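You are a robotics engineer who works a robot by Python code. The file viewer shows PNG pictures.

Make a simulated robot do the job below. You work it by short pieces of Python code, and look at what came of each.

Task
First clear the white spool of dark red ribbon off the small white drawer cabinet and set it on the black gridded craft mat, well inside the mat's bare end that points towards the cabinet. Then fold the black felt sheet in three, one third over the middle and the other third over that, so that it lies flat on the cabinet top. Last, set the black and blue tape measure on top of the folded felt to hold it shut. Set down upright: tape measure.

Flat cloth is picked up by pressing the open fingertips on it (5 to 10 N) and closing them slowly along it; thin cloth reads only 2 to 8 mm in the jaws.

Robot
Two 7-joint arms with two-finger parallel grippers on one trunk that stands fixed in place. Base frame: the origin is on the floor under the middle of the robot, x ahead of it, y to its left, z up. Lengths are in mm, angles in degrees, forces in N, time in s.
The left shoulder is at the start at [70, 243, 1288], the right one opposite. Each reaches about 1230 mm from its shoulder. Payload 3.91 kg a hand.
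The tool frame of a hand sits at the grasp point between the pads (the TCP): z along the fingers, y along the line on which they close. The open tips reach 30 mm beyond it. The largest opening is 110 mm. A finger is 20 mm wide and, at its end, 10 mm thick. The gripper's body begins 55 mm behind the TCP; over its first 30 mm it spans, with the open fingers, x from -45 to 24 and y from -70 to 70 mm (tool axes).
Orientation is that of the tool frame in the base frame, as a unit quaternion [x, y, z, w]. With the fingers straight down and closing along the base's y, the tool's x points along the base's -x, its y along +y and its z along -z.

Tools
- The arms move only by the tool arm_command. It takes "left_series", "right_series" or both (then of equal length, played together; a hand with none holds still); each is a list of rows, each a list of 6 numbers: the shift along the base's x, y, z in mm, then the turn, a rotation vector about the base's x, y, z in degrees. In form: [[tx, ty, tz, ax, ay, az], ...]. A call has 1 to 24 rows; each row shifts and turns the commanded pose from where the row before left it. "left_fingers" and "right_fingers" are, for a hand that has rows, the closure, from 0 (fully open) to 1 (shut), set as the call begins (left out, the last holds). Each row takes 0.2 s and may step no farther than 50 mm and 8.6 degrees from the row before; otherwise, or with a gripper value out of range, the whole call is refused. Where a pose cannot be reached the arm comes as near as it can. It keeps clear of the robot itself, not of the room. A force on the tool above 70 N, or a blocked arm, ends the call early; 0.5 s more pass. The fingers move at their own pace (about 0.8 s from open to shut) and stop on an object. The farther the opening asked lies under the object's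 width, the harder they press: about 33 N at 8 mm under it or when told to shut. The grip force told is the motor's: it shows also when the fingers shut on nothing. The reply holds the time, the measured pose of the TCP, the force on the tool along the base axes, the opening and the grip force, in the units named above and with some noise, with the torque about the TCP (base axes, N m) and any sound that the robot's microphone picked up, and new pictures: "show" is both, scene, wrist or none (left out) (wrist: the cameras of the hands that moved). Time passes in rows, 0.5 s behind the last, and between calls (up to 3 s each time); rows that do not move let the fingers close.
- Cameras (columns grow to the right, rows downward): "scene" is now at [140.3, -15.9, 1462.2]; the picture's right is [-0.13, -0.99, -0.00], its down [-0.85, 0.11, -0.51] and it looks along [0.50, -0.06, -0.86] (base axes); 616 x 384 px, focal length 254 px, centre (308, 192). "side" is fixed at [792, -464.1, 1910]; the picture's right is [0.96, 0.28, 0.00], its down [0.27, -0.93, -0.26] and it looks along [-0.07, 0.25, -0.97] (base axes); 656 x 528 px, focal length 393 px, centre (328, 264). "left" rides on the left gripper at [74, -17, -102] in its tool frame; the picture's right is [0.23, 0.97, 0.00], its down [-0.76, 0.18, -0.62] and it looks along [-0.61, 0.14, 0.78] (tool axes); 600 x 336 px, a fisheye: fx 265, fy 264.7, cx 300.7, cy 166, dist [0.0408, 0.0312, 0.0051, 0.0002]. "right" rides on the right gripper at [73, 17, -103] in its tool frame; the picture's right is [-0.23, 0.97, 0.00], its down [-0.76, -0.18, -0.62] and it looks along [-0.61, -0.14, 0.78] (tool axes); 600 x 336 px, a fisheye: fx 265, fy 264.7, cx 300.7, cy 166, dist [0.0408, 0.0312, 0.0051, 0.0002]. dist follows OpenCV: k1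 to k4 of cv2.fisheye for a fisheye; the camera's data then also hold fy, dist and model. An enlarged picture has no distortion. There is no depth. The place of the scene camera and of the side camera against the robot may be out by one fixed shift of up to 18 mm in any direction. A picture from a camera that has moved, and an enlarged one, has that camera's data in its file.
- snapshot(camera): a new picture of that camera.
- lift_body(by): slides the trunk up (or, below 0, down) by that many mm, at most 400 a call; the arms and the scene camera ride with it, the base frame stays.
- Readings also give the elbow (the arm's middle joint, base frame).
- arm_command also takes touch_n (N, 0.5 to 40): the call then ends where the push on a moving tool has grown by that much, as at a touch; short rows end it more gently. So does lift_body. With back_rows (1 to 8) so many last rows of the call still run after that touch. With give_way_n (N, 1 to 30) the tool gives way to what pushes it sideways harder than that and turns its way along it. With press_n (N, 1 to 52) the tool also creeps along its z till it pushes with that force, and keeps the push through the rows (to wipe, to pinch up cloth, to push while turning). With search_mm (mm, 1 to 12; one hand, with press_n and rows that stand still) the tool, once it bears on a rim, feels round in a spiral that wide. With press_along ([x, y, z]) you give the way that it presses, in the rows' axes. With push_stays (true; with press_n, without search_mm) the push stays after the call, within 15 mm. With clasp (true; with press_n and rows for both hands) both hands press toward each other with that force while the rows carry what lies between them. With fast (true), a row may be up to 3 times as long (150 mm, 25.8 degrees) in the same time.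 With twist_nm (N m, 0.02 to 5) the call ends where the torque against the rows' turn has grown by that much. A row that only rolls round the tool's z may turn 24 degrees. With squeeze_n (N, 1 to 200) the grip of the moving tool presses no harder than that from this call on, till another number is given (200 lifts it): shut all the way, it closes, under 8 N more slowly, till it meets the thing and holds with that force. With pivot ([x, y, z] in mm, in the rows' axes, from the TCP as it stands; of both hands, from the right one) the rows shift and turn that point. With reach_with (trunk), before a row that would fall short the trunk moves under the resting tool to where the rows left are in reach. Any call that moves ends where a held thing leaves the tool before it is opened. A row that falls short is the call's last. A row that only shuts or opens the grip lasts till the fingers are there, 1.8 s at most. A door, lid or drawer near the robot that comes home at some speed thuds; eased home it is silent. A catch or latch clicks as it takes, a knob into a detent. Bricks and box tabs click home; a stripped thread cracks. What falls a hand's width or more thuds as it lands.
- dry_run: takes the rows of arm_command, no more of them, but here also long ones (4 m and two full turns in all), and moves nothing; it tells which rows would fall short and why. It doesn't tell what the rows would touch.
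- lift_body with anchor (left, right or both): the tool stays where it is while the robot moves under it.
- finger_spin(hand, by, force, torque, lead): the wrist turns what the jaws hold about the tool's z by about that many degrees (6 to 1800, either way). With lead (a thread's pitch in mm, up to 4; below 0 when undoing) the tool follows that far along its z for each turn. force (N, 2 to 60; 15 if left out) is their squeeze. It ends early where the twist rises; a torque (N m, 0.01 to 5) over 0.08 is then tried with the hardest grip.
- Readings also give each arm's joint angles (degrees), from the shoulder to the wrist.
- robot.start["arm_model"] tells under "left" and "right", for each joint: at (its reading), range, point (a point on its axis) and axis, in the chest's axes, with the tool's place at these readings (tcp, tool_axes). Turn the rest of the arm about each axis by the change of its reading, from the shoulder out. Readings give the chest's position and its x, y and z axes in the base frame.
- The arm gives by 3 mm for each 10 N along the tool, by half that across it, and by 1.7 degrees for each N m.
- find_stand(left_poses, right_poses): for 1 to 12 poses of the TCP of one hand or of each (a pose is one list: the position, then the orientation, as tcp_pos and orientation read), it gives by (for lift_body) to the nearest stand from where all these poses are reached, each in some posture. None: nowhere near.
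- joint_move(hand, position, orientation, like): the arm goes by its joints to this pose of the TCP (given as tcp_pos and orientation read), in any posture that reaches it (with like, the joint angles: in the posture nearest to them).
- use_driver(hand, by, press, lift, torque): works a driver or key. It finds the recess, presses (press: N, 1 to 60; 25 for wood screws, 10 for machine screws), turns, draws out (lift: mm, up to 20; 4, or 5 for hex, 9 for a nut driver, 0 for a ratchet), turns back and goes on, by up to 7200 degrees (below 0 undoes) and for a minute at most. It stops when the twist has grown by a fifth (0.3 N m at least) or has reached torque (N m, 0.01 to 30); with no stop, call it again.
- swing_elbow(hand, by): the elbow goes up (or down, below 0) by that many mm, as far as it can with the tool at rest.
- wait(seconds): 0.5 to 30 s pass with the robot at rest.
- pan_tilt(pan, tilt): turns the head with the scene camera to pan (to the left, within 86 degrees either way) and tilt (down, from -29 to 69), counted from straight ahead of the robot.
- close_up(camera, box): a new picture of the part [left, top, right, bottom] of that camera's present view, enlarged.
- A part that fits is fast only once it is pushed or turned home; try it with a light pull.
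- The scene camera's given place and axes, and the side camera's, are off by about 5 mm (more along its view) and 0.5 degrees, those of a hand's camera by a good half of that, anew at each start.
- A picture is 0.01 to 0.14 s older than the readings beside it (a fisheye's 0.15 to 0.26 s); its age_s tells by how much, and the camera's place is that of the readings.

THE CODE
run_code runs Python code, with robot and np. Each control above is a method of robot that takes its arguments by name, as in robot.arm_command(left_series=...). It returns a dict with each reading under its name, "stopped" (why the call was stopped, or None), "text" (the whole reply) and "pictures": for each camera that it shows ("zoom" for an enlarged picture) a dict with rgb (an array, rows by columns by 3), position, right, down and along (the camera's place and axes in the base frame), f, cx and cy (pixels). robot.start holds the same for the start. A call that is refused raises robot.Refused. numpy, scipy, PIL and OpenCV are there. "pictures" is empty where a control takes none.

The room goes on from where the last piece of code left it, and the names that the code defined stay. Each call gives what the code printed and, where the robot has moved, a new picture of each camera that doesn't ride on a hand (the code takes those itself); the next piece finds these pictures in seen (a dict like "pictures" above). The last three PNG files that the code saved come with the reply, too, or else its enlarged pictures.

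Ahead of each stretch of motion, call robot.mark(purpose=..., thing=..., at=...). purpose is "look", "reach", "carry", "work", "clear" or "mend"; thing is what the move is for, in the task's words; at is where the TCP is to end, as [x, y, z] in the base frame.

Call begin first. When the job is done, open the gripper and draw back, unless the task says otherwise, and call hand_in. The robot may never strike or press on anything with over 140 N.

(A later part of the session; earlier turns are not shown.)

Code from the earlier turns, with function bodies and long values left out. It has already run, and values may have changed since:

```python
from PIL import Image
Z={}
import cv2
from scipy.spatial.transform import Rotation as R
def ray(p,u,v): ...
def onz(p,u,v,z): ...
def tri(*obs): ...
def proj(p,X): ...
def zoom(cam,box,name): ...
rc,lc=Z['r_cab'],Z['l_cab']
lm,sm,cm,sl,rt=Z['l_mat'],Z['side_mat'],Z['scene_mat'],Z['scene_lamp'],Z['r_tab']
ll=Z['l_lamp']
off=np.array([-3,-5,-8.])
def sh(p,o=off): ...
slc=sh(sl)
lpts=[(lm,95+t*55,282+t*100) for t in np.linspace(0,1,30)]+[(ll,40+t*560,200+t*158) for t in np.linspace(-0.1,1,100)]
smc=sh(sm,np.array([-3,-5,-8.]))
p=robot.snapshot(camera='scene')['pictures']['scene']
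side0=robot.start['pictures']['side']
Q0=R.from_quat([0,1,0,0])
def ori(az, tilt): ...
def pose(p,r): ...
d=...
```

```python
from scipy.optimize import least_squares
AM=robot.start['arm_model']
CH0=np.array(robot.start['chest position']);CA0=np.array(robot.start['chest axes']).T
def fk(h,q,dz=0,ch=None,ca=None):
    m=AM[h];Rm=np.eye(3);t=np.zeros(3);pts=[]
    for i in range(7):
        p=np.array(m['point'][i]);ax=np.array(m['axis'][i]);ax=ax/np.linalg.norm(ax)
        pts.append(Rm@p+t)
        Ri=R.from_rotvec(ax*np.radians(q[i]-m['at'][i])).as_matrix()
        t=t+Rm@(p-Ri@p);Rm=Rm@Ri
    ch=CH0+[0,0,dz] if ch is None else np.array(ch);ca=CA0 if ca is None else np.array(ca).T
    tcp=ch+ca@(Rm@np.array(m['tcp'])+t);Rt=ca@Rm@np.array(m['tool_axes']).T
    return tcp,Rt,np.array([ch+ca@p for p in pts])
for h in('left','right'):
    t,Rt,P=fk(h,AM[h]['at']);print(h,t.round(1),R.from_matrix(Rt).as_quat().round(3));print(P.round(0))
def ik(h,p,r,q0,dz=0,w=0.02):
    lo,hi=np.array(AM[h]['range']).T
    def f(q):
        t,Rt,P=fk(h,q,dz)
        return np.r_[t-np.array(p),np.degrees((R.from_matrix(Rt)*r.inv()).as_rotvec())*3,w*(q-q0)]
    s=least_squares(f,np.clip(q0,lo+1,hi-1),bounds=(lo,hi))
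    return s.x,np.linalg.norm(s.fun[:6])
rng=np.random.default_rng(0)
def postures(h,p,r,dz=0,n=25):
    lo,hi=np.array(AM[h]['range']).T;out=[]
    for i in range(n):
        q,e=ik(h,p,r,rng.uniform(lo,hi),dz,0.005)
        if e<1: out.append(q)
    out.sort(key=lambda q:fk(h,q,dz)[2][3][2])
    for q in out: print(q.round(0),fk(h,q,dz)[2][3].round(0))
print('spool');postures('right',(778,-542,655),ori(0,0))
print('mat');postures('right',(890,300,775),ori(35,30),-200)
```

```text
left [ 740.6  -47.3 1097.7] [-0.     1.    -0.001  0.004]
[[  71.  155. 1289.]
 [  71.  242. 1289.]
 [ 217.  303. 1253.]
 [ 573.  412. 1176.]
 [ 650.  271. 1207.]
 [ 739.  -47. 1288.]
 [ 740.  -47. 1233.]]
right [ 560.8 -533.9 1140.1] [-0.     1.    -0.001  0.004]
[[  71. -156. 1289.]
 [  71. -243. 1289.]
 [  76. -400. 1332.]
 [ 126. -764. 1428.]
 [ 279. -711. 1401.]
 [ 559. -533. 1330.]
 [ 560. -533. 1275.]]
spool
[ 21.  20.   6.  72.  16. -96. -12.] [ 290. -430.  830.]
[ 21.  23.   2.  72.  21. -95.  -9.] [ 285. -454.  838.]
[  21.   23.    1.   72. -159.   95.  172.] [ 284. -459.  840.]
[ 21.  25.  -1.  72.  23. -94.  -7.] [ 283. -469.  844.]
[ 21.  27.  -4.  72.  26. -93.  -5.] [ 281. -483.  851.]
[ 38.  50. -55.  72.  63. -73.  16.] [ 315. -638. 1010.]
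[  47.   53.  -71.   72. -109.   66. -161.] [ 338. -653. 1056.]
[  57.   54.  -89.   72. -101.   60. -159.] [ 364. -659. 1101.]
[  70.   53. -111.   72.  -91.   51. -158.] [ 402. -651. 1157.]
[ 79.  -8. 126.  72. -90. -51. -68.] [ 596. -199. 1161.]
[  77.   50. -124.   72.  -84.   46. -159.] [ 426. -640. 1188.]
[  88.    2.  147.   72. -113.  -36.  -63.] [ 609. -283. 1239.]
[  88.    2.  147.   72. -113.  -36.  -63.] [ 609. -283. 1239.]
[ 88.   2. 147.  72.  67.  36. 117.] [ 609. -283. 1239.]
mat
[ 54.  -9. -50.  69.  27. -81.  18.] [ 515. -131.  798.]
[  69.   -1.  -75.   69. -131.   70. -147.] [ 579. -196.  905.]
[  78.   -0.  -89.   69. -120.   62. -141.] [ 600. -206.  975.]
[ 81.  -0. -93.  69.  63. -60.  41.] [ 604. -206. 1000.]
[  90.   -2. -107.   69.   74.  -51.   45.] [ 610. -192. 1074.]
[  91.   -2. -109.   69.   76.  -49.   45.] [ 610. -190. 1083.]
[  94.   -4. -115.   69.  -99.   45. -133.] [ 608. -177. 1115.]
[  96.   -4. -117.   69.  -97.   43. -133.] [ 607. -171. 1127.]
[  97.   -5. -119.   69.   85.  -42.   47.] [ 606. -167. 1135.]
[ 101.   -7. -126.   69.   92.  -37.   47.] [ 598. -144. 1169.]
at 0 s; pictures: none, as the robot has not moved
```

```python
sd=sh(side0);sc0=sh(robot.start['pictures']['scene'])
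print('furn floor',onz(sd,205,428,0).round(0),onz(sc0,456,277,0).round(0))
print('furn top',tri((sd,108,466),(sc0,600,209)))
print('table edge',[onz(sd,u,v,742).round(0) for u,v in [(317,55),(236,285),(250,300),(470,360)]],[onz(sc0,u,v,742).round(0) for u,v in [(93,247),(300,222)]])
print('smear',onz(sd,292,185,742).round(0),'cup',onz(sd,286,285,790).round(0))
st,ct=sh(Z['side_tape']),sh(Z['scene_tape'])
print('tape button',tri((st,125,215),(ct,328,198)),tri((st,125,215),(rt,483,239)),tri((ct,328,198),(rt,483,239)))
print('clip',tri((st,186,312),(rt,446,269)),tri((st,300,309),(rt,444,291)),tri((st,212,405),(rt,406,278)),tri((st,322,404),(rt,402,299)))
print('tape foot',[onz(st,u,v,743).round(1) for u,v in [(100,415),(450,410)]],[onz(ct,u,v,743).round(1) for u,v in [(315,288),(371,268)]],[onz(rt,u,v,743).round(1) for u,v in [(391,317),(404,255)]])
def path_report(h,q0,q1,n=8):
    for t in np.linspace(0,1,n+1):
        q=np.array(q0)*(1-t)+np.array(q1)*t;tc,Rt,P=fk(h,q);print(round(t,2),tc.round(0),'z',Rt[:,2].round(2),'elbow',P[3].round(0),'wrist',P[5].round(0))
q1,e=ik('right',(760,-542,790),ori(0,0),np.array([50,60,-65,85,70,-73,16.]));print(q1.round(0),e)
path_report('right',AM['right']['at'],q1)
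for rows in ([[60,0,-200,0,0,0],[130,-4,-140,0,0,0],[18,0,-135,0,0,0]],[[0,0,-250,0,0,0],[190,-4,-90,0,0,0],[18,0,-135,0,0,0]],[[190,-4,-340,0,0,0],[18,0,-135,0,0,0]]):
    print(robot.dry_run(right_series=rows)['text'])
print(robot.dry_run(left_series=[[-100,0,60,0,0,0],[-180,60,0,0,0,0],[0,300,-100,0,0,0],[0,80,-100,0,0,0],[90,-220,-100,0,0,0],[0,0,-80,0,0,0],[0,0,50,0,0,0],[60,130,0,0,0,0],[270,0,0,0,0,0],[0,0,-50,0,0,0]])['text'])
```

```text
furn floor [ 327. -869.    0.] [ 334. -871.    0.]
furn top (array([ 336.1, -836.8,  843.8]), [2.1, 2.1])
table edge [array([454., 557., 742.]), array([ 456., -311.,  742.]), array([ 511., -342.,  742.]), array([1173., -333.,  742.])] [array([453., 567., 742.]), array([451., -36., 742.])]
smear [520.  50. 742.] cup [ 608. -278.  790.]
tape button (array([507.9, -40.5, 801.1]), [1.8, 1.8]) (array([509.4, -45.3, 809. ]), [0.1, 0.1]) (array([509. , -38.7, 802.4]), [0.8, 0.8])
clip (array([525.5, -58.4, 801.1]), [1.2, 1.2]) (array([545.8, -52.8, 804.5]), [0.2, 0.2]) (array([526.5, -61.1, 763.4]), [0.5, 0.5]) (array([546.9, -55.1, 763.8]), [0.3, 0.3])
tape foot [array([500.7, -61.6, 743. ]), array([566.8, -41.6, 743. ])] [array([492.7, -28.7, 743. ]), array([499.9, -57.1, 743. ])] [array([566.5, -38.6, 743. ]), array([505. , -56.1, 743. ])]
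[ 49.  61. -65.  86.  72. -77.  23.] 0.001164544225561553
0.0 [ 561. -534. 1140.] z [ 0.01 -0.   -1.  ] elbow [ 126. -764. 1428.] wrist [ 559. -533. 1330.]
0.12 [ 572. -584. 1105.] z [ 0.04  0.03 -1.  ] elbow [ 108. -777. 1377.] wrist [ 565. -590. 1295.]
0.25 [ 584. -620. 1060.] z [ 0.05  0.06 -1.  ] elbow [ 103. -783. 1324.] wrist [ 574. -631. 1249.]
0.38 [ 599. -640. 1007.] z [ 0.05  0.09 -0.99] elbow [ 111. -783. 1271.] wrist [ 589. -656. 1196.]
0.5 [ 620. -643.  953.] z [ 0.05  0.1  -0.99] elbow [ 130. -778. 1222.] wrist [ 611. -663. 1141.]
0.62 [ 647. -632.  900.] z [ 0.03  0.11 -0.99] elbow [ 161. -766. 1178.] wrist [ 641. -652. 1089.]
0.75 [ 680. -609.  853.] z [ 0.02  0.09 -1.  ] elbow [ 202. -749. 1144.] wrist [ 677. -627. 1042.]
0.88 [ 718. -578.  816.] z [ 0.    0.06 -1.  ] elbow [ 250. -726. 1120.] wrist [ 717. -589. 1005.]
1.0 [ 760. -542.  790.] z [-0. -0. -1.] elbow [ 302. -699. 1108.] wrist [ 760. -542.  980.]
right hand would fall short: row 2, 3 (row 2: joint 1, 2 at its end (1 is at the shoulder); short by 21.0 mm and 0.0 degrees; another posture of the arm reaches the last pose; with reach_with the robot looks for a place from which the rows are in reach)
right hand would fall short: row 2, 3 (row 2: joint 1, 2 at its end (1 is at the shoulder); short by 24.0 mm and 0.0 degrees; another posture of the arm reaches the last pose; with reach_with the robot looks for a place from which the rows are in reach)
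right hand would fall short: row 1, 2 (row 1: joint 1, 2 at its end (1 is at the shoulder); short by 20.0 mm and 0.0 degrees; another posture of the arm reaches the last pose; with reach_with the robot looks for a place from which the rows are in reach)
every row is in reach
at 0 s; pictures: scene, side
```

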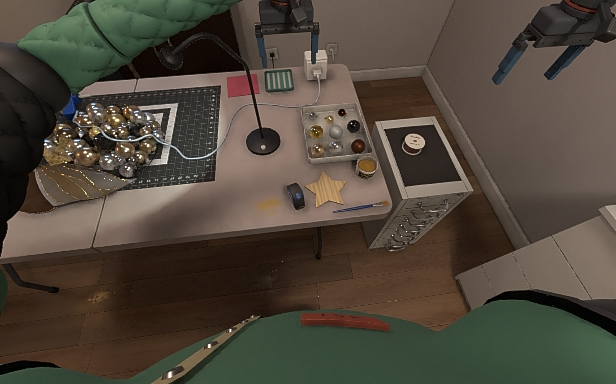

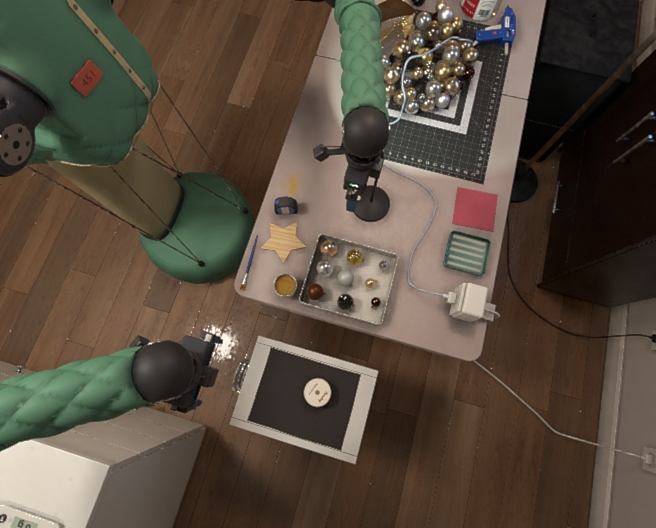

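```python
S={}
def upd(r,show=True):
    for k,v in r.items():
        if k not in('pictures','text'): S[k]=v
    if show:
        print('t',r.get('clock'),'stopped',r.get('stopped'))
        for h in('left','right'):
            print(h,*[r.get(h+'_'+k) for k in('tcp_pos','orientation','force','finger_gap','grasp_force','joint angles','elbow')])
        ex={k:v for k,v in r.items() if not(k.startswith('left_') or k.startswith('right_') or k in('pictures','text','clock','stopped','chest axes','head pan, tilt','trunk travel left (down, up)'))}
        print(ex)
    return r
def snap(c,name,scale=2):
    p=robot.snapshot(camera=c)['pictures'][c];Z[name]=p
    im=Image.fromarray(p['rgb']);im.resize((im.width*scale,im.height*scale),Image.LANCZOS).save(name+'.png');return p
robot.mark(purpose='reach',thing='white spool of dark red ribbon',at=[778,-542,658])
r=upd(robot.joint_move(hand='right',position=[772,-542,750],orientation=[0,1,0,0],like=[49,58,-65,82,72,-77,23]))
snap('right','r1');zoom('right',[160,0,440,200],'r1z')
```

```text
t 5.0 stopped None
left [748.2, -49.4, 1089.4] [0.0, 1.0, 0.002, 0.0] [-0.1, 0.1, 0.0] 109.8 0.0 [76.1, 22.0, -72.6, 100.0, 78.7, -103.7, 74.5] [573.7, 410.9, 1171.1]
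right [772.1, -542.2, 750.5] [0.002, 1.0, 0.003, 0.0] [0.4, -0.7, 0.5] 110.0 0.0 [45.5, 58.6, -62.4, 83.5, 69.4, -75.6, 22.2] [303.0, -685.3, 1082.1]
{'chest position': [13.0, -4.0, 1286.9]}
at 5 s; pictures: scene, side, r1.png, r1z.png
```

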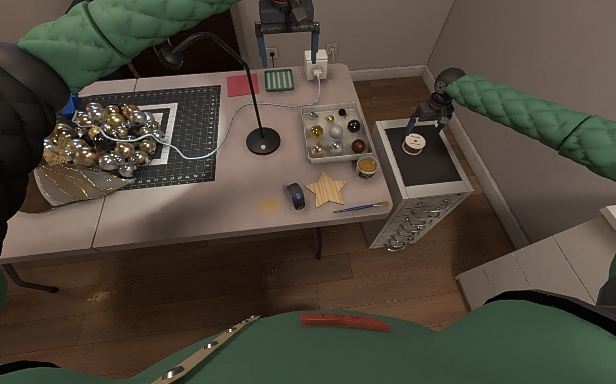

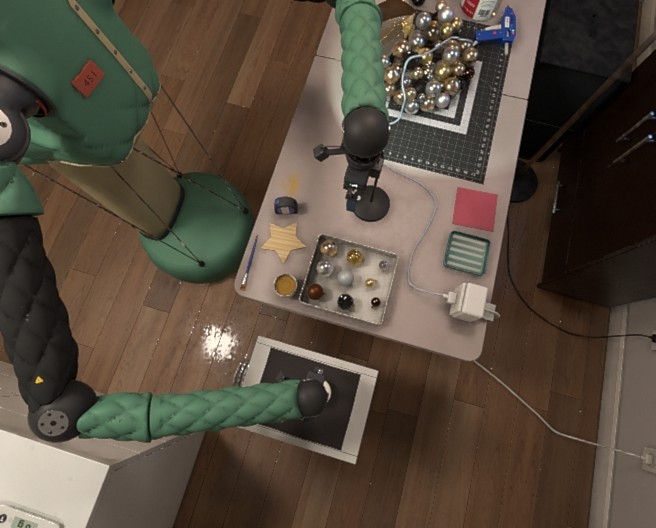

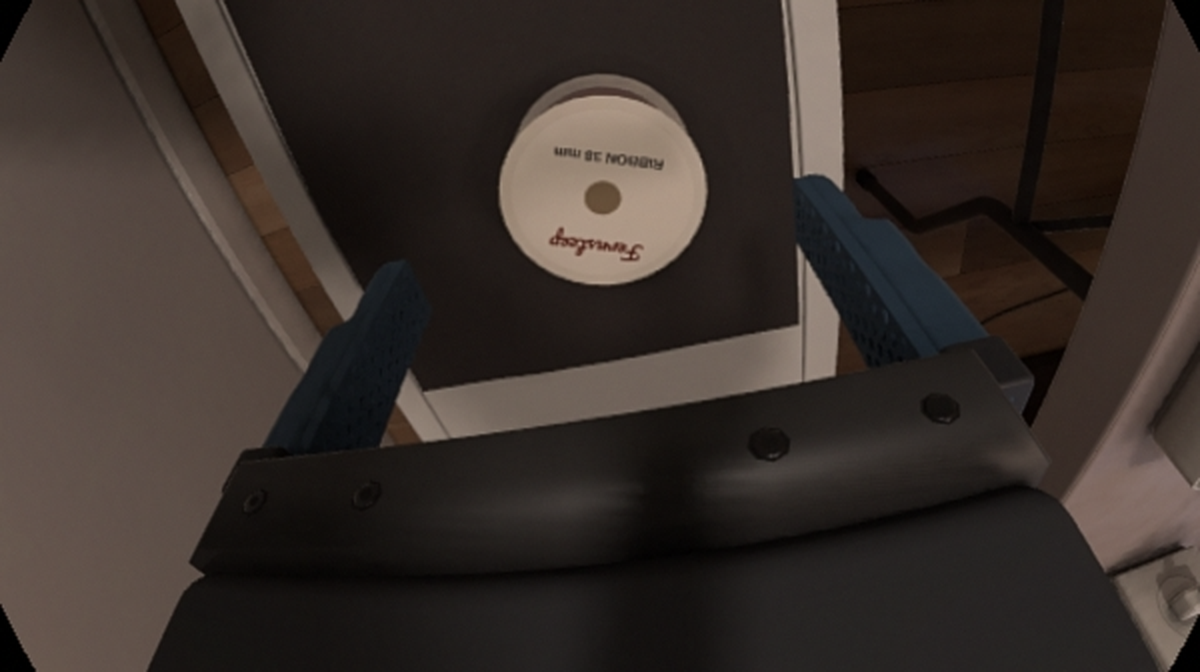

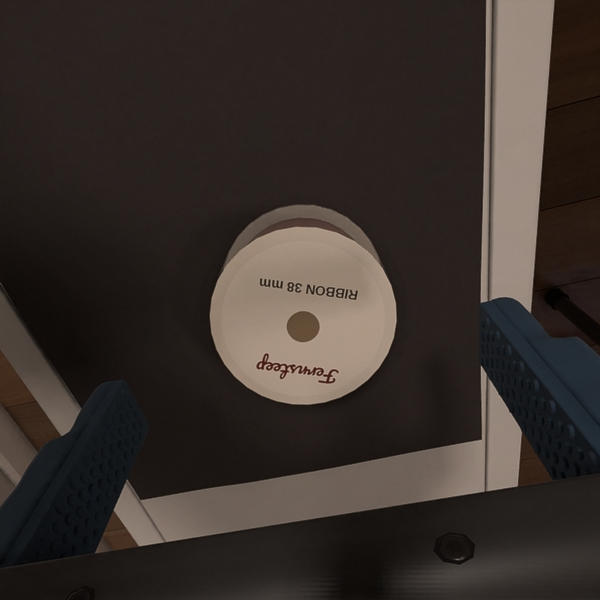

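```python
rz=Z['r1z']
print('spool',tri((rz,303,326.5),(rc,355,404),(lc,286,224)),tri((rz,303,326.5),(rc,355,404)),tri((rz,303,326.5),(lc,286,224)))
print('fFL',tri((rz,481,440),(rc,470.5,478),(lc,481,395)),tri((rz,481,440),(rc,470.5,478)))
print('fFR',tri((rz,142,499),(rc,226.5,523.5),(lc,215,335)),tri((rz,142,499),(rc,226.5,523.5)))
for z in(662,665,668):print(z,[onz(rz,*q,z).round(1) for q in [(303,326.5),(209.5,316),(397,316),(303,226.5),(303,404.5)]])
for z in(622,625,628):print(z,[onz(rz,*q,z).round(1) for q in [(303,205),(481,440),(142,499)]])
zoom('scene',[150,20,253,84],'lampA2');
```

```text
spool (array([ 778.6, -543. ,  665.1]), [0.5, 0.7, 1.2]) (array([ 777.9, -543. ,  667.9]), [0.0, 0.0]) (array([ 778.3, -543. ,  664.8]), [0.8, 0.8])
fFL (array([ 893.6, -456.4,  625.1]), [1.2, 1.3, 2.4]) (array([ 894.6, -456.8,  625.7]), [0.0, 0.0])
fFR (array([ 893.7, -685.3,  623. ]), [1.1, 0.9, 1.3]) (array([ 896.1, -686.7,  620.9]), [0.6, 0.6])
662 [array([ 780.4, -543.6,  662. ]), array([ 766.5, -581.4,  662. ]), array([ 785.2, -503.3,  662. ]), array([ 741.2, -534.3,  662. ]), array([ 819.8, -552.8,  662. ])]
665 [array([ 779.1, -543.3,  665. ]), array([ 765.4, -580.5,  665. ]), array([ 783.8, -503.6,  665. ]), array([ 740.5, -534.2,  665. ]), array([ 817.9, -552.4,  665. ])]
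668 [array([ 777.8, -543. ,  668. ]), array([ 764.3, -579.6,  668. ]), array([ 782.4, -504. ,  668. ]), array([ 739.8, -534. ,  668. ]), array([ 816., -552.,  668.])]
622 [array([ 741.6, -534.1,  622. ]), array([ 897.8, -455.7,  622. ]), array([ 895.8, -685.8,  622. ])]
625 [array([ 741., -534.,  625.]), array([ 895.2, -456.6,  625. ]), array([ 893.3, -683.7,  625. ])]
628 [array([ 740.4, -533.9,  628. ]), array([ 892.5, -457.5,  628. ]), array([ 890.7, -681.6,  628. ])]
at 5 s; pictures: lampA2.png
```

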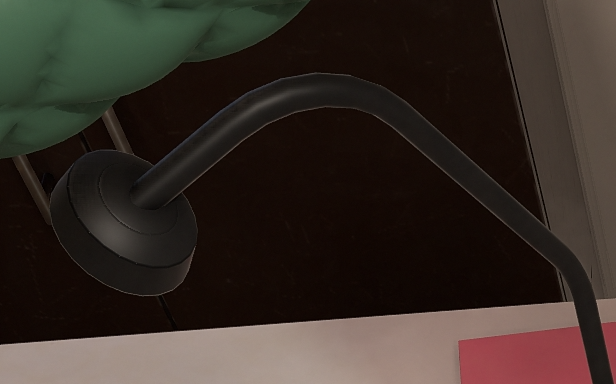

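```python
from scipy.interpolate import PchipInterpolator, CubicSpline
from scipy.spatial.transform import Slerp
def cur(h): return np.array(S[h+'_tcp_pos'],float),R.from_quat(S[h+'_orientation'])
def plan(h,wps,n=None,vmax=42,start=None,ease=(0.45,0.35)):
    p0,r0=cur(h) if start is None else start
    P=[p0];Rr=[r0]
    for w in wps:
        P.append(np.array(w[0],float));Rr.append(w[1] if len(w)>1 and w[1] is not None else Rr[-1])
    P=np.array(P)
    seg=[max(np.linalg.norm(P[i+1]-P[i]),np.degrees((Rr[i+1]*Rr[i].inv()).magnitude())*5.8,1e-3) for i in range(len(P)-1)]
    s=np.r_[0,np.cumsum(seg)];f=PchipInterpolator(s,P,axis=0);sl=Slerp(s,R.concatenate(Rr))
    m=n or 1
    while True:
        w=np.ones(m)
        if m>=3: w[0]=ease[0];w[-1]=ease[1]
        if m>=6: w[1]=(1+ease[0])/2+.1;w[-2]=(1+ease[1])/2+.05
        t=np.r_[0,np.cumsum(w)]/w.sum()*s[-1];t[-1]=s[-1]
        X=f(t);Rs=sl(t)
        rows=np.array([np.r_[X[i+1]-X[i],np.degrees((Rs[i+1]*Rs[i].inv()).as_rotvec())] for i in range(m)])
        if n or (np.linalg.norm(rows[:,:3],axis=1).max()<=vmax and np.linalg.norm(rows[:,3:],axis=1).max()<=8.3): break
        m+=1
    return rows.round(3).tolist()
ZR=[0,0,0,0,0,0]
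def pad(a,b):
    n=max(len(a),len(b));return a+[ZR]*(n-len(a)),b+[ZR]*(n-len(b))
Rr_=plan('right',[((779,-543,715),Q0),((779,-543,659),Q0)],n=5)
Lr_=plan('left',[((735,-50,1145),Q0),((660,-45,1185),Q0)],n=5)
print(Rr_,Lr_)
r=upd(robot.arm_command(right_series=Rr_,left_series=Lr_))
snap('right','r2')
```

```text
[[2.919, -0.338, -10.654, -0.104, 0.0, 0.069], [3.972, -0.461, -23.855, -0.231, 0.0, 0.154], [0.008, -0.001, -24.102, -0.01, -0.0, 0.006], [0.0, 0.0, -24.32, 0.0, 0.0, 0.0], [0.0, 0.0, -8.57, 0.0, 0.0, 0.0]] [[-1.531, -0.39, 19.224, -0.068, 0.0, 0.0], [-10.666, -0.21, 34.464, -0.15, 0.0, 0.0], [-21.787, 0.97, 22.854, -0.011, 0.0, 0.0], [-38.122, 2.772, 16.03, 0.0, 0.0, 0.0], [-16.094, 1.258, 3.027, 0.0, 0.0, 0.0]]
t 7.1 stopped None
left [657.5, -45.7, 1186.7] [0.001, 1.0, -0.002, -0.001] [0.7, -0.5, 0.0] 109.8 0.0 [88.9, 25.7, -77.9, 111.3, 92.9, -100.8, 85.7] [573.1, 444.7, 1285.8]
right [778.8, -543.1, 659.5] [-0.003, 1.0, 0.0, 0.0] [0.1, -0.2, -0.9] 110.0 0.1 [43.2, 53.5, -64.9, 74.3, 67.4, -69.4, 18.7] [322.2, -657.4, 1044.4]
{"left joints allow a turn about the tool's z of": [250.0, -90.0], "right joints allow a turn about the tool's z of": [160.0, -190.0], 'chest position': [13.4, -3.5, 1286.9]}
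at 7 s; pictures: scene, side, r2.png
```

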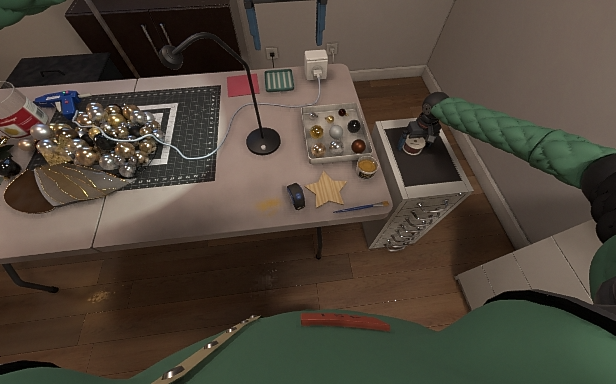

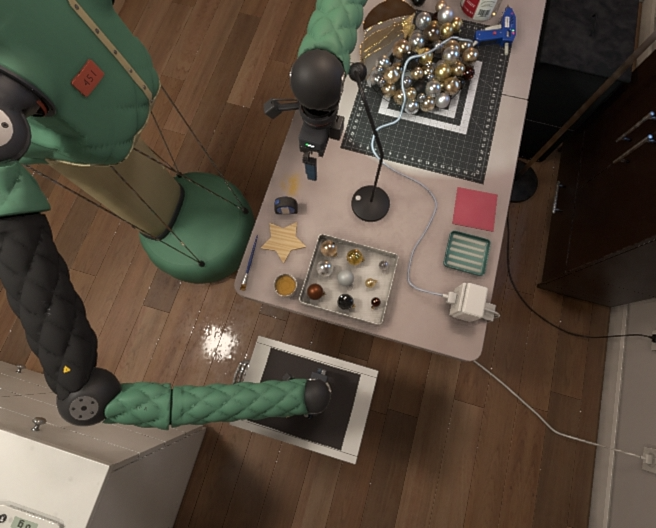

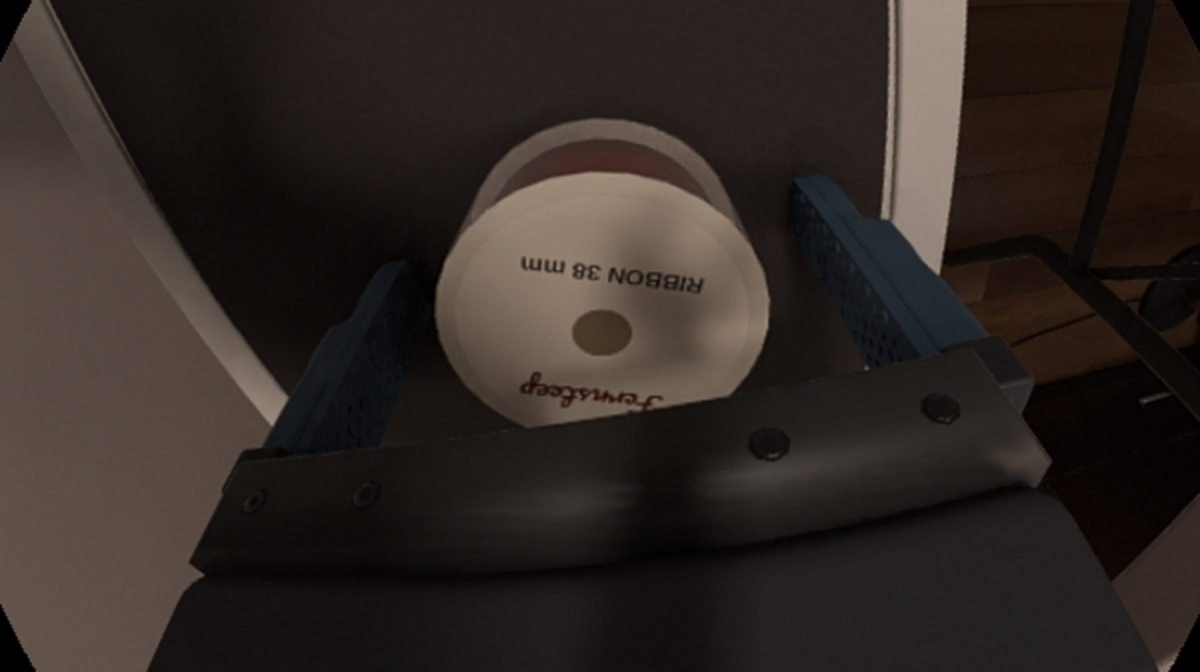

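```python
pa=sh(zoom('side',[330,50,420,160],'lampS'));pb=sh(zoom('scene',[150,20,253,84],'lampA3'))
s1,c1=sh(seen['side']),sh(seen['scene'])
print('head',tri((s1,358,72),(c1,171.5,57.5)))
print('spool',onz(Z['r2'],602/2-.25,332/2-.25,665.5))
r=upd(robot.arm_command(right_series=[ZR]*3,right_fingers=0.5,squeeze_n=14))
snap('right','r3')
```

```text
head (array([ 673.5,  189.6, 1141.9]), [4.2, 4.2])
spool [ 779.26336627 -543.44852125  665.5       ]
t 9.5 stopped None
left [657.6, -45.6, 1186.6] [0.001, 1.0, -0.002, -0.001] [-0.5, -0.8, 0.2] 109.8 0.0 [88.9, 25.7, -77.9, 111.3, 92.9, -100.8, 85.7] [573.1, 444.7, 1285.8]
right [778.6, -542.7, 659.1] [-0.003, 1.0, 0.0, -0.001] [-0.4, 0.7, 0.2] 79.1 11.5 [43.2, 53.4, -64.8, 74.3, 67.4, -69.5, 18.6] [322.2, -657.4, 1044.4]
{"right joints allow a turn about the tool's z of": [160.0, -190.0], 'chest position': [13.4, -3.5, 1286.9]}
at 10 s; pictures: scene, side, lampS.png, lampA3.png, r3.png
```

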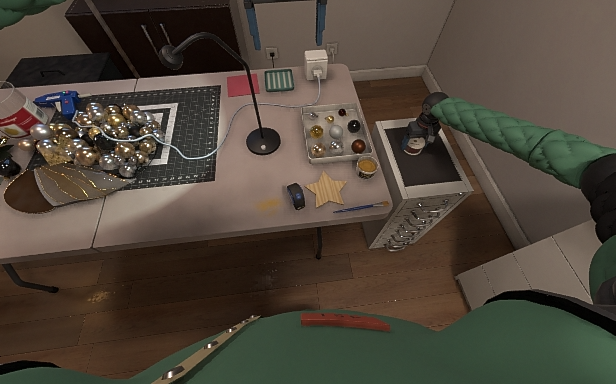

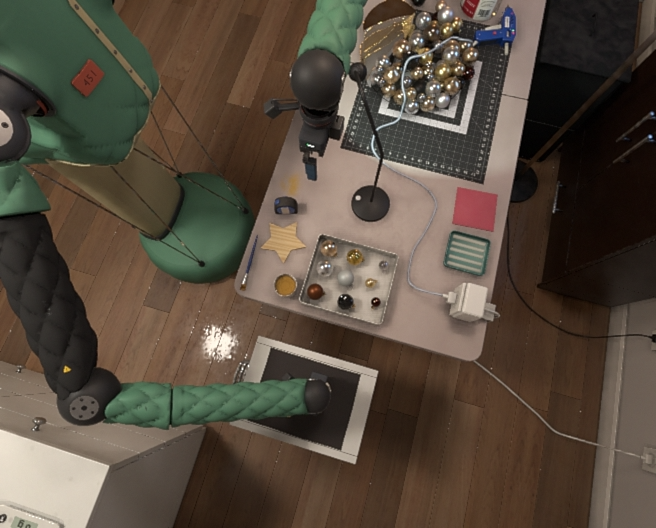

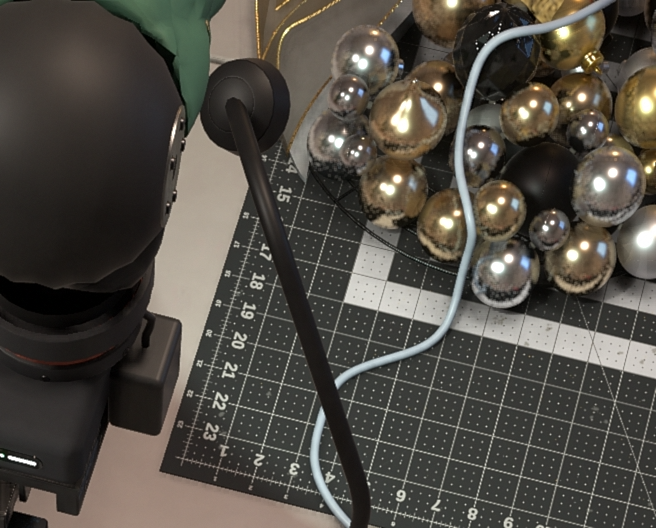

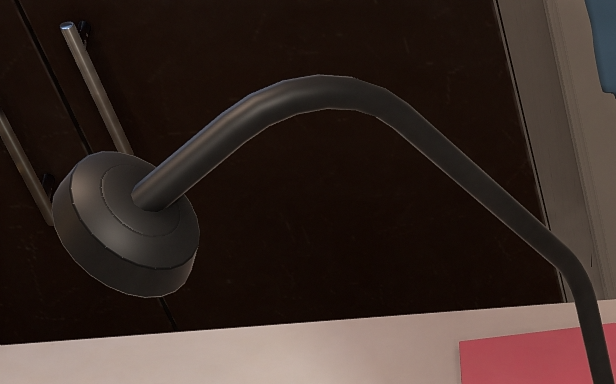

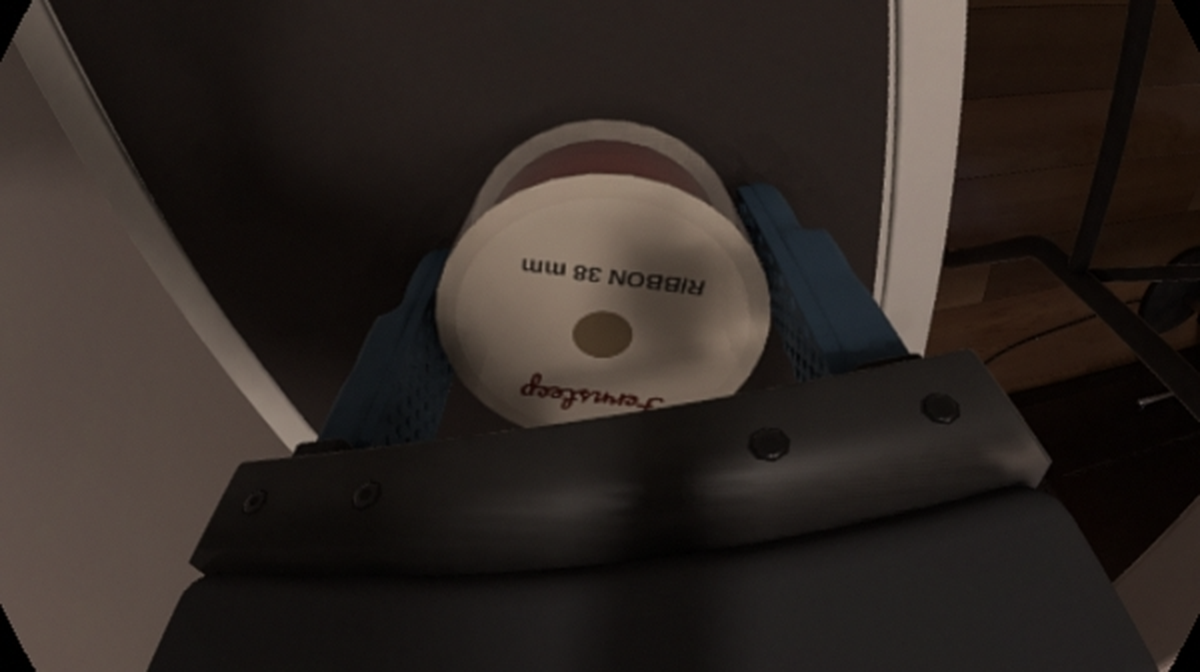

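```python
Rr_=plan('right',[((775,-540,720),Q0),((725,-470,850),ori(3,0)),((620,-220,880),ori(14,0)),((565,60,865),ori(27,0)),((560,145,815),ori(30,0)),((560,150,790),ori(30,0))],n=24)
Lr_=plan('left',[((540,-5,1180),Q0),((480,150,1130),Q0),((480,390,980),Q0)],n=17)
Lr_,Rr_=pad(Lr_,Rr_)
print(np.linalg.norm(np.array(Rr_)[:,:3],axis=1).max(),np.linalg.norm(np.array(Lr_)[:,:3],axis=1).max())
d=robot.dry_run(right_series=Rr_,left_series=Lr_)['text'];print(d)
if 'every row' in d:
    robot.mark(purpose='carry',thing='white spool of dark red ribbon',at=[560,150,777])
    r=upd(robot.arm_command(right_series=Rr_,left_series=Lr_))
    snap('right','r4');snap('left','l4')
```

```text
46.219871862652326 42.66702373027676
every row is in reach
t 15.5 stopped None
left [482.4, 391.0, 979.6] [-0.001, 1.0, 0.001, 0.003] [0.2, -0.5, 0.1] 109.8 0.1 [68.0, 82.8, -83.4, 138.1, 76.1, -81.8, 56.2] [165.2, 775.6, 1251.8]
right [560.1, 149.8, 788.4] [-0.258, 0.966, 0.0, 0.002] [0.3, -0.8, -1.0] 79.1 11.2 [49.5, 15.2, -81.0, 105.5, 51.0, -96.6, 54.8] [479.5, -345.6, 947.2]
{"left joints allow a turn about the tool's z of": [220.0, -110.0], "right joints allow a turn about the tool's z of": [140.0, -240.0], 'chest position': [9.6, 4.7, 1286.9]}
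at 16 s; pictures: scene, side, r4.png, l4.png
```

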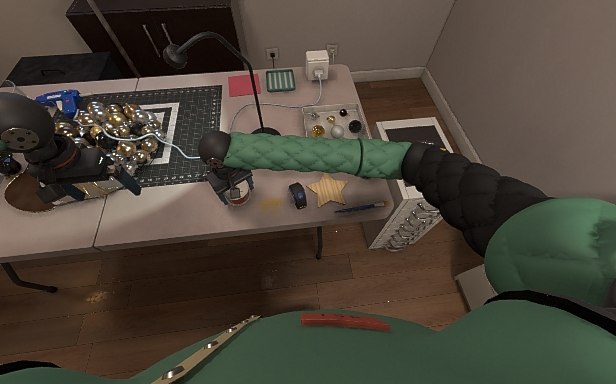

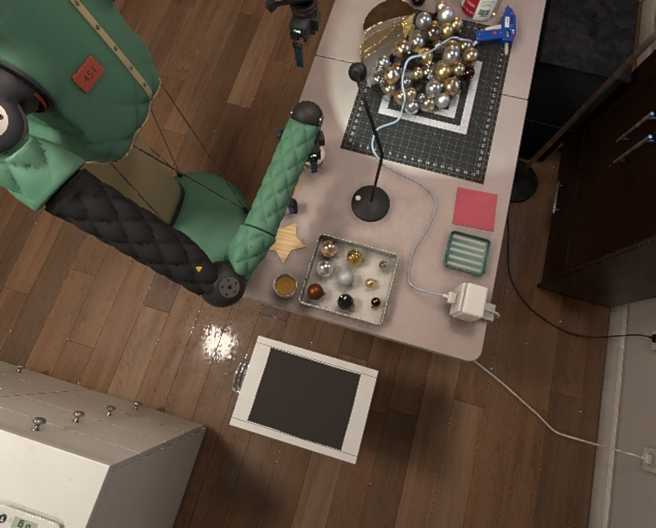

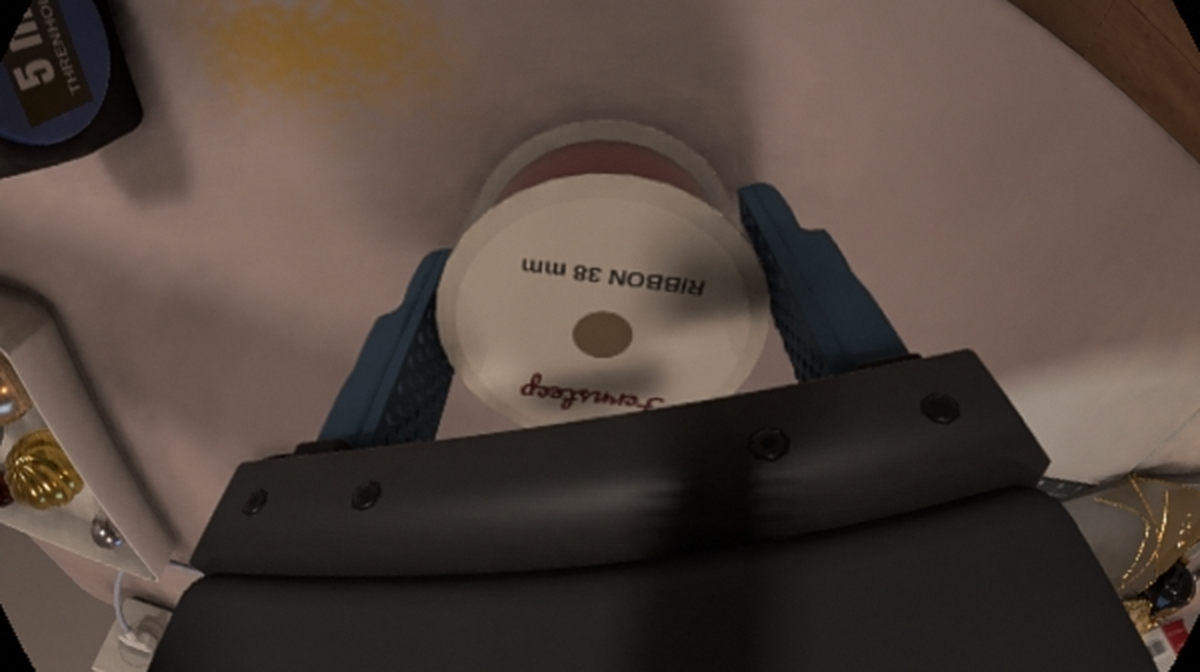

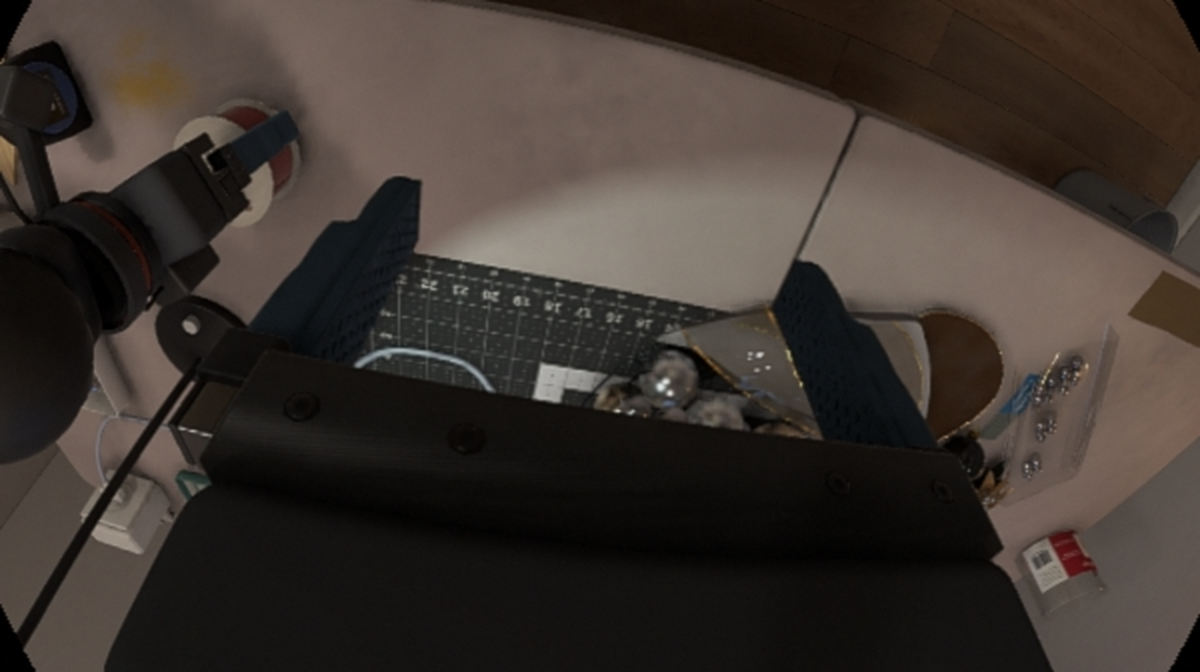

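```python
r=upd(robot.arm_command(right_series=[[0,0,-4,0,0,0],[0,0,-4,0,0,0]]+[[0,0,-2,0,0,0]]*5,touch_n=2.5))
zoom('side',[215,320,395,475],'side_cab2');snap('right','r5')
```

```text
t 17.2 stopped None
left [482.2, 391.1, 979.9] [-0.001, 1.0, 0.001, 0.002] [1.2, 0.8, -0.5] 109.8 0.0 [68.0, 82.9, -83.3, 138.1, 76.1, -81.9, 56.2] [165.2, 775.6, 1251.8]
right [561.0, 149.0, 772.0] [-0.257, 0.966, 0.0, 0.001] [-0.1, 0.3, 1.3] 78.6 12.5 [48.7, 15.1, -81.6, 104.3, 50.1, -95.5, 54.2] [475.3, -350.2, 939.3]
{"right joints allow a turn about the tool's z of": [150.0, -240.0], 'chest position': [9.5, 4.7, 1286.9]}
at 17 s; pictures: scene, side, side_cab2.png, r5.png
```

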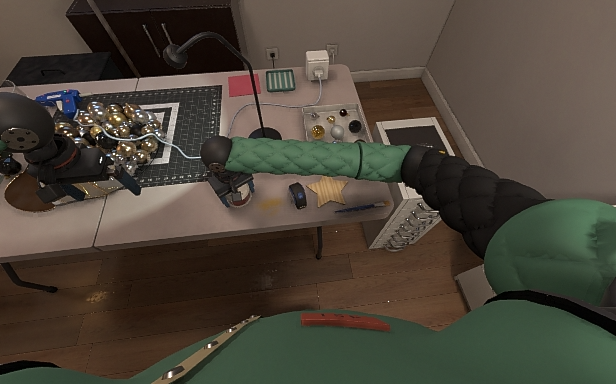

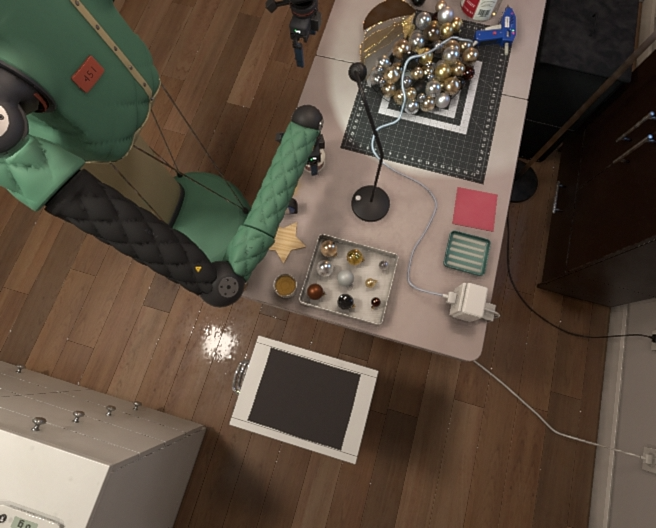

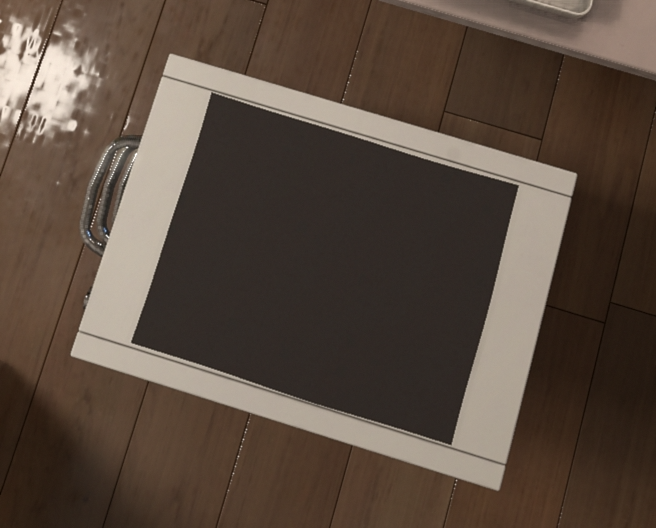

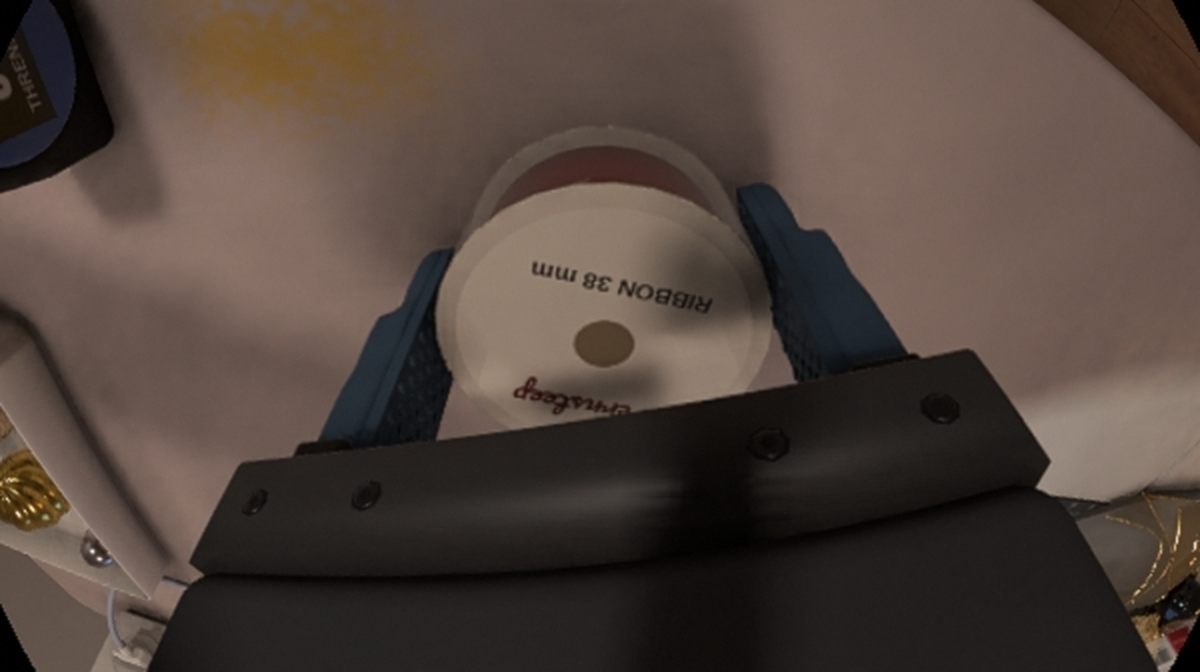

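```python
Rr_=[ZR]+plan('right',[((561,147,830),ori(30,0)),((565,60,880),ori(37,0)),((595,-250,880),ori(60,0)),((615,-480,825),ori(82,0)),((618,-570,745),ori(90,0))],n=23)
Lr_=[ZR]*9+plan('left',[((525,260,900),Q0),((560,155,860),Q0),((562,150,835),Q0)],n=15)
print(np.linalg.norm(np.array(Rr_)[:,:3],axis=1).max(),np.linalg.norm(np.array(Lr_)[:,:3],axis=1).max())
d=robot.dry_run(right_series=Rr_,left_series=Lr_)['text'];print(d)
if 'every row' in d:
    robot.mark(purpose='reach',thing='white spool of dark red ribbon',at=[562,150,773])
    r=upd(robot.arm_command(right_series=Rr_,left_series=Lr_,right_fingers=0.0))
    snap('right','r6');snap('left','l6')
```

```text
45.350123991010214 26.704007995055726
every row is in reach
t 23.3 stopped None
left [561.3, 151.0, 834.5] [-0.001, 1.0, -0.002, -0.001] [-0.7, 0.4, 0.5] 109.8 0.1 [62.1, 48.9, -90.3, 123.8, 62.5, -82.3, 76.9] [409.4, 626.5, 1110.6]
right [618.1, -568.8, 744.2] [0.707, -0.707, 0.002, -0.001] [0.3, 0.2, 1.3] 109.6 0.1 [47.1, 74.4, -77.8, 100.9, 71.7, -63.4, -60.3] [206.6, -755.4, 1170.5]
{"left joints allow a turn about the tool's z of": [260.0, -100.0], "right joints allow a turn about the tool's z of": [230.0, -110.0], 'chest position': [9.3, -2.1, 1288.2]}
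at 23 s; pictures: scene, side, r6.png, l6.png
```

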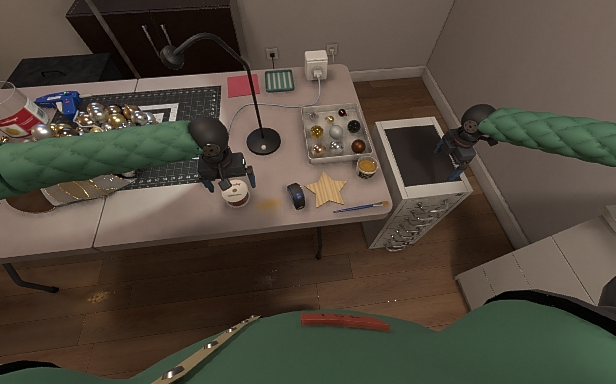

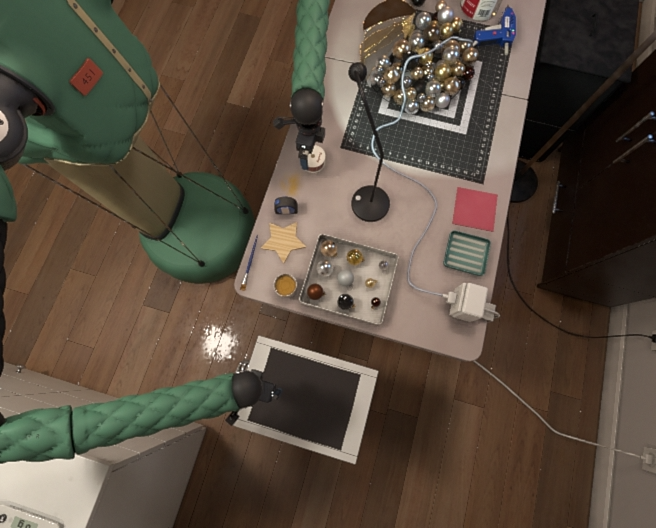

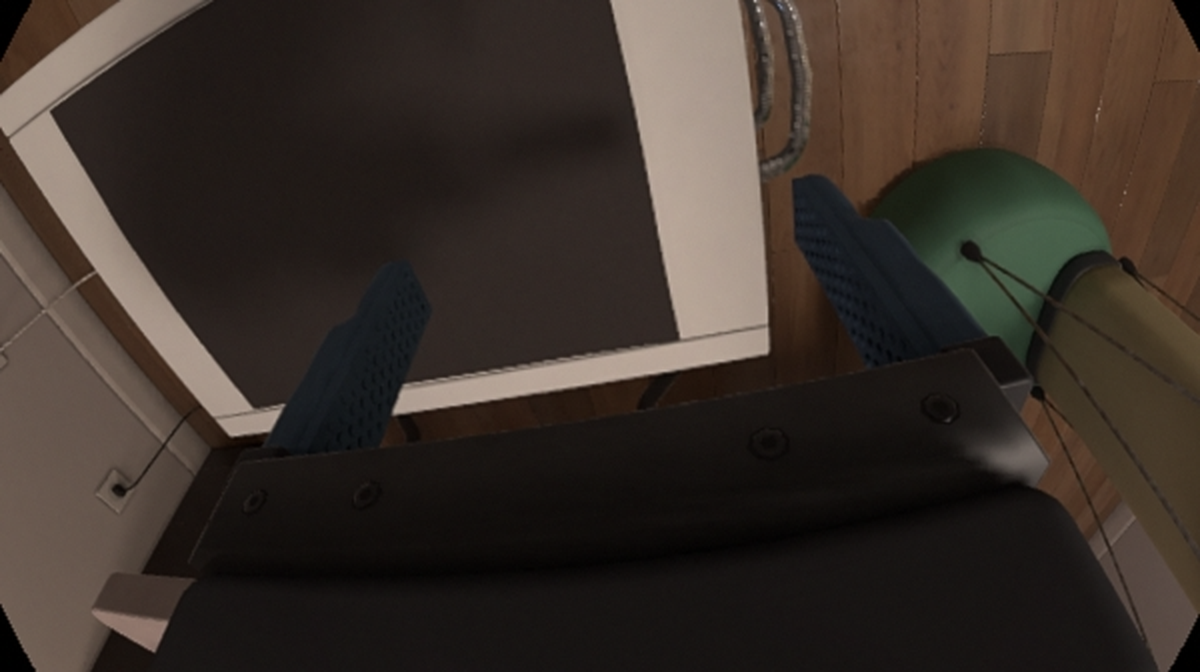

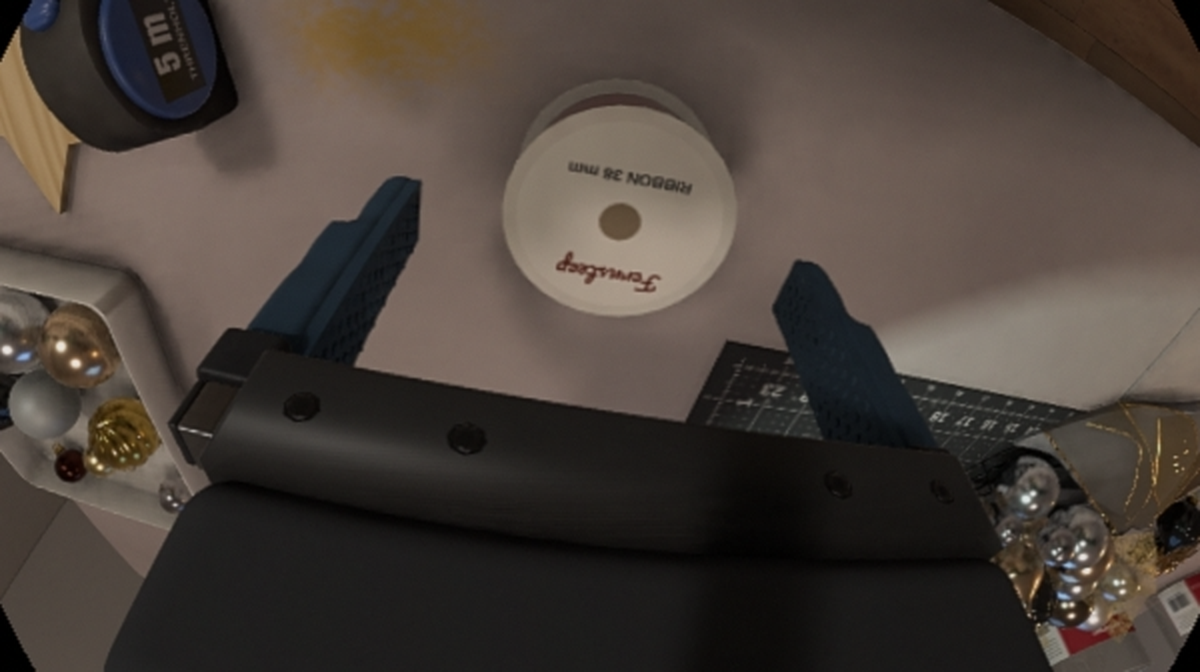

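```python
l6=Z['l6'];h2=lambda u,v:(u/2-.25,v/2-.25)
for z in (779,781,783):
    P=[onz(l6,*h2(*q),z) for q in [(620,221.5),(502,210),(737,212),(620,105),(618,316)]]
    print(z,P[0].round(1),np.linalg.norm(P[1]-P[2]).round(1),np.linalg.norm(P[3]-P[4]).round(1))
print('mat corner',onz(l6,*h2(727,341),742).round(1),tri((l6,*h2(727,341)),(lm,316,158)))
zoom('left',[0,0,130,110],'l_tape')
p=sh(zoom('side',[335,70,505,200],'side_mat2'))
im=p['rgb'].copy()
for c in [(890,303)]:
    pts=np.array([proj(p,(c[0]+40*np.cos(t),c[1]+40*np.sin(t),742)) for t in np.linspace(0,6.3,40)]).astype(np.int32)
    cv2.polylines(im,[pts],True,(255,0,0),1)
Image.fromarray(im).save('side_mat2.png')
```

```text
779 [564.1 156.  779. ] 77.9 78.3
781 [563.1 155.7 781. ] 76.9 77.3
783 [562.2 155.4 783. ] 75.9 76.3
mat corner [630.7 227.7 742. ] (array([633.6, 228.6, 736.9]), [1.4, 1.4])
at 23 s; pictures: l_tape.png, side_mat2.png
```

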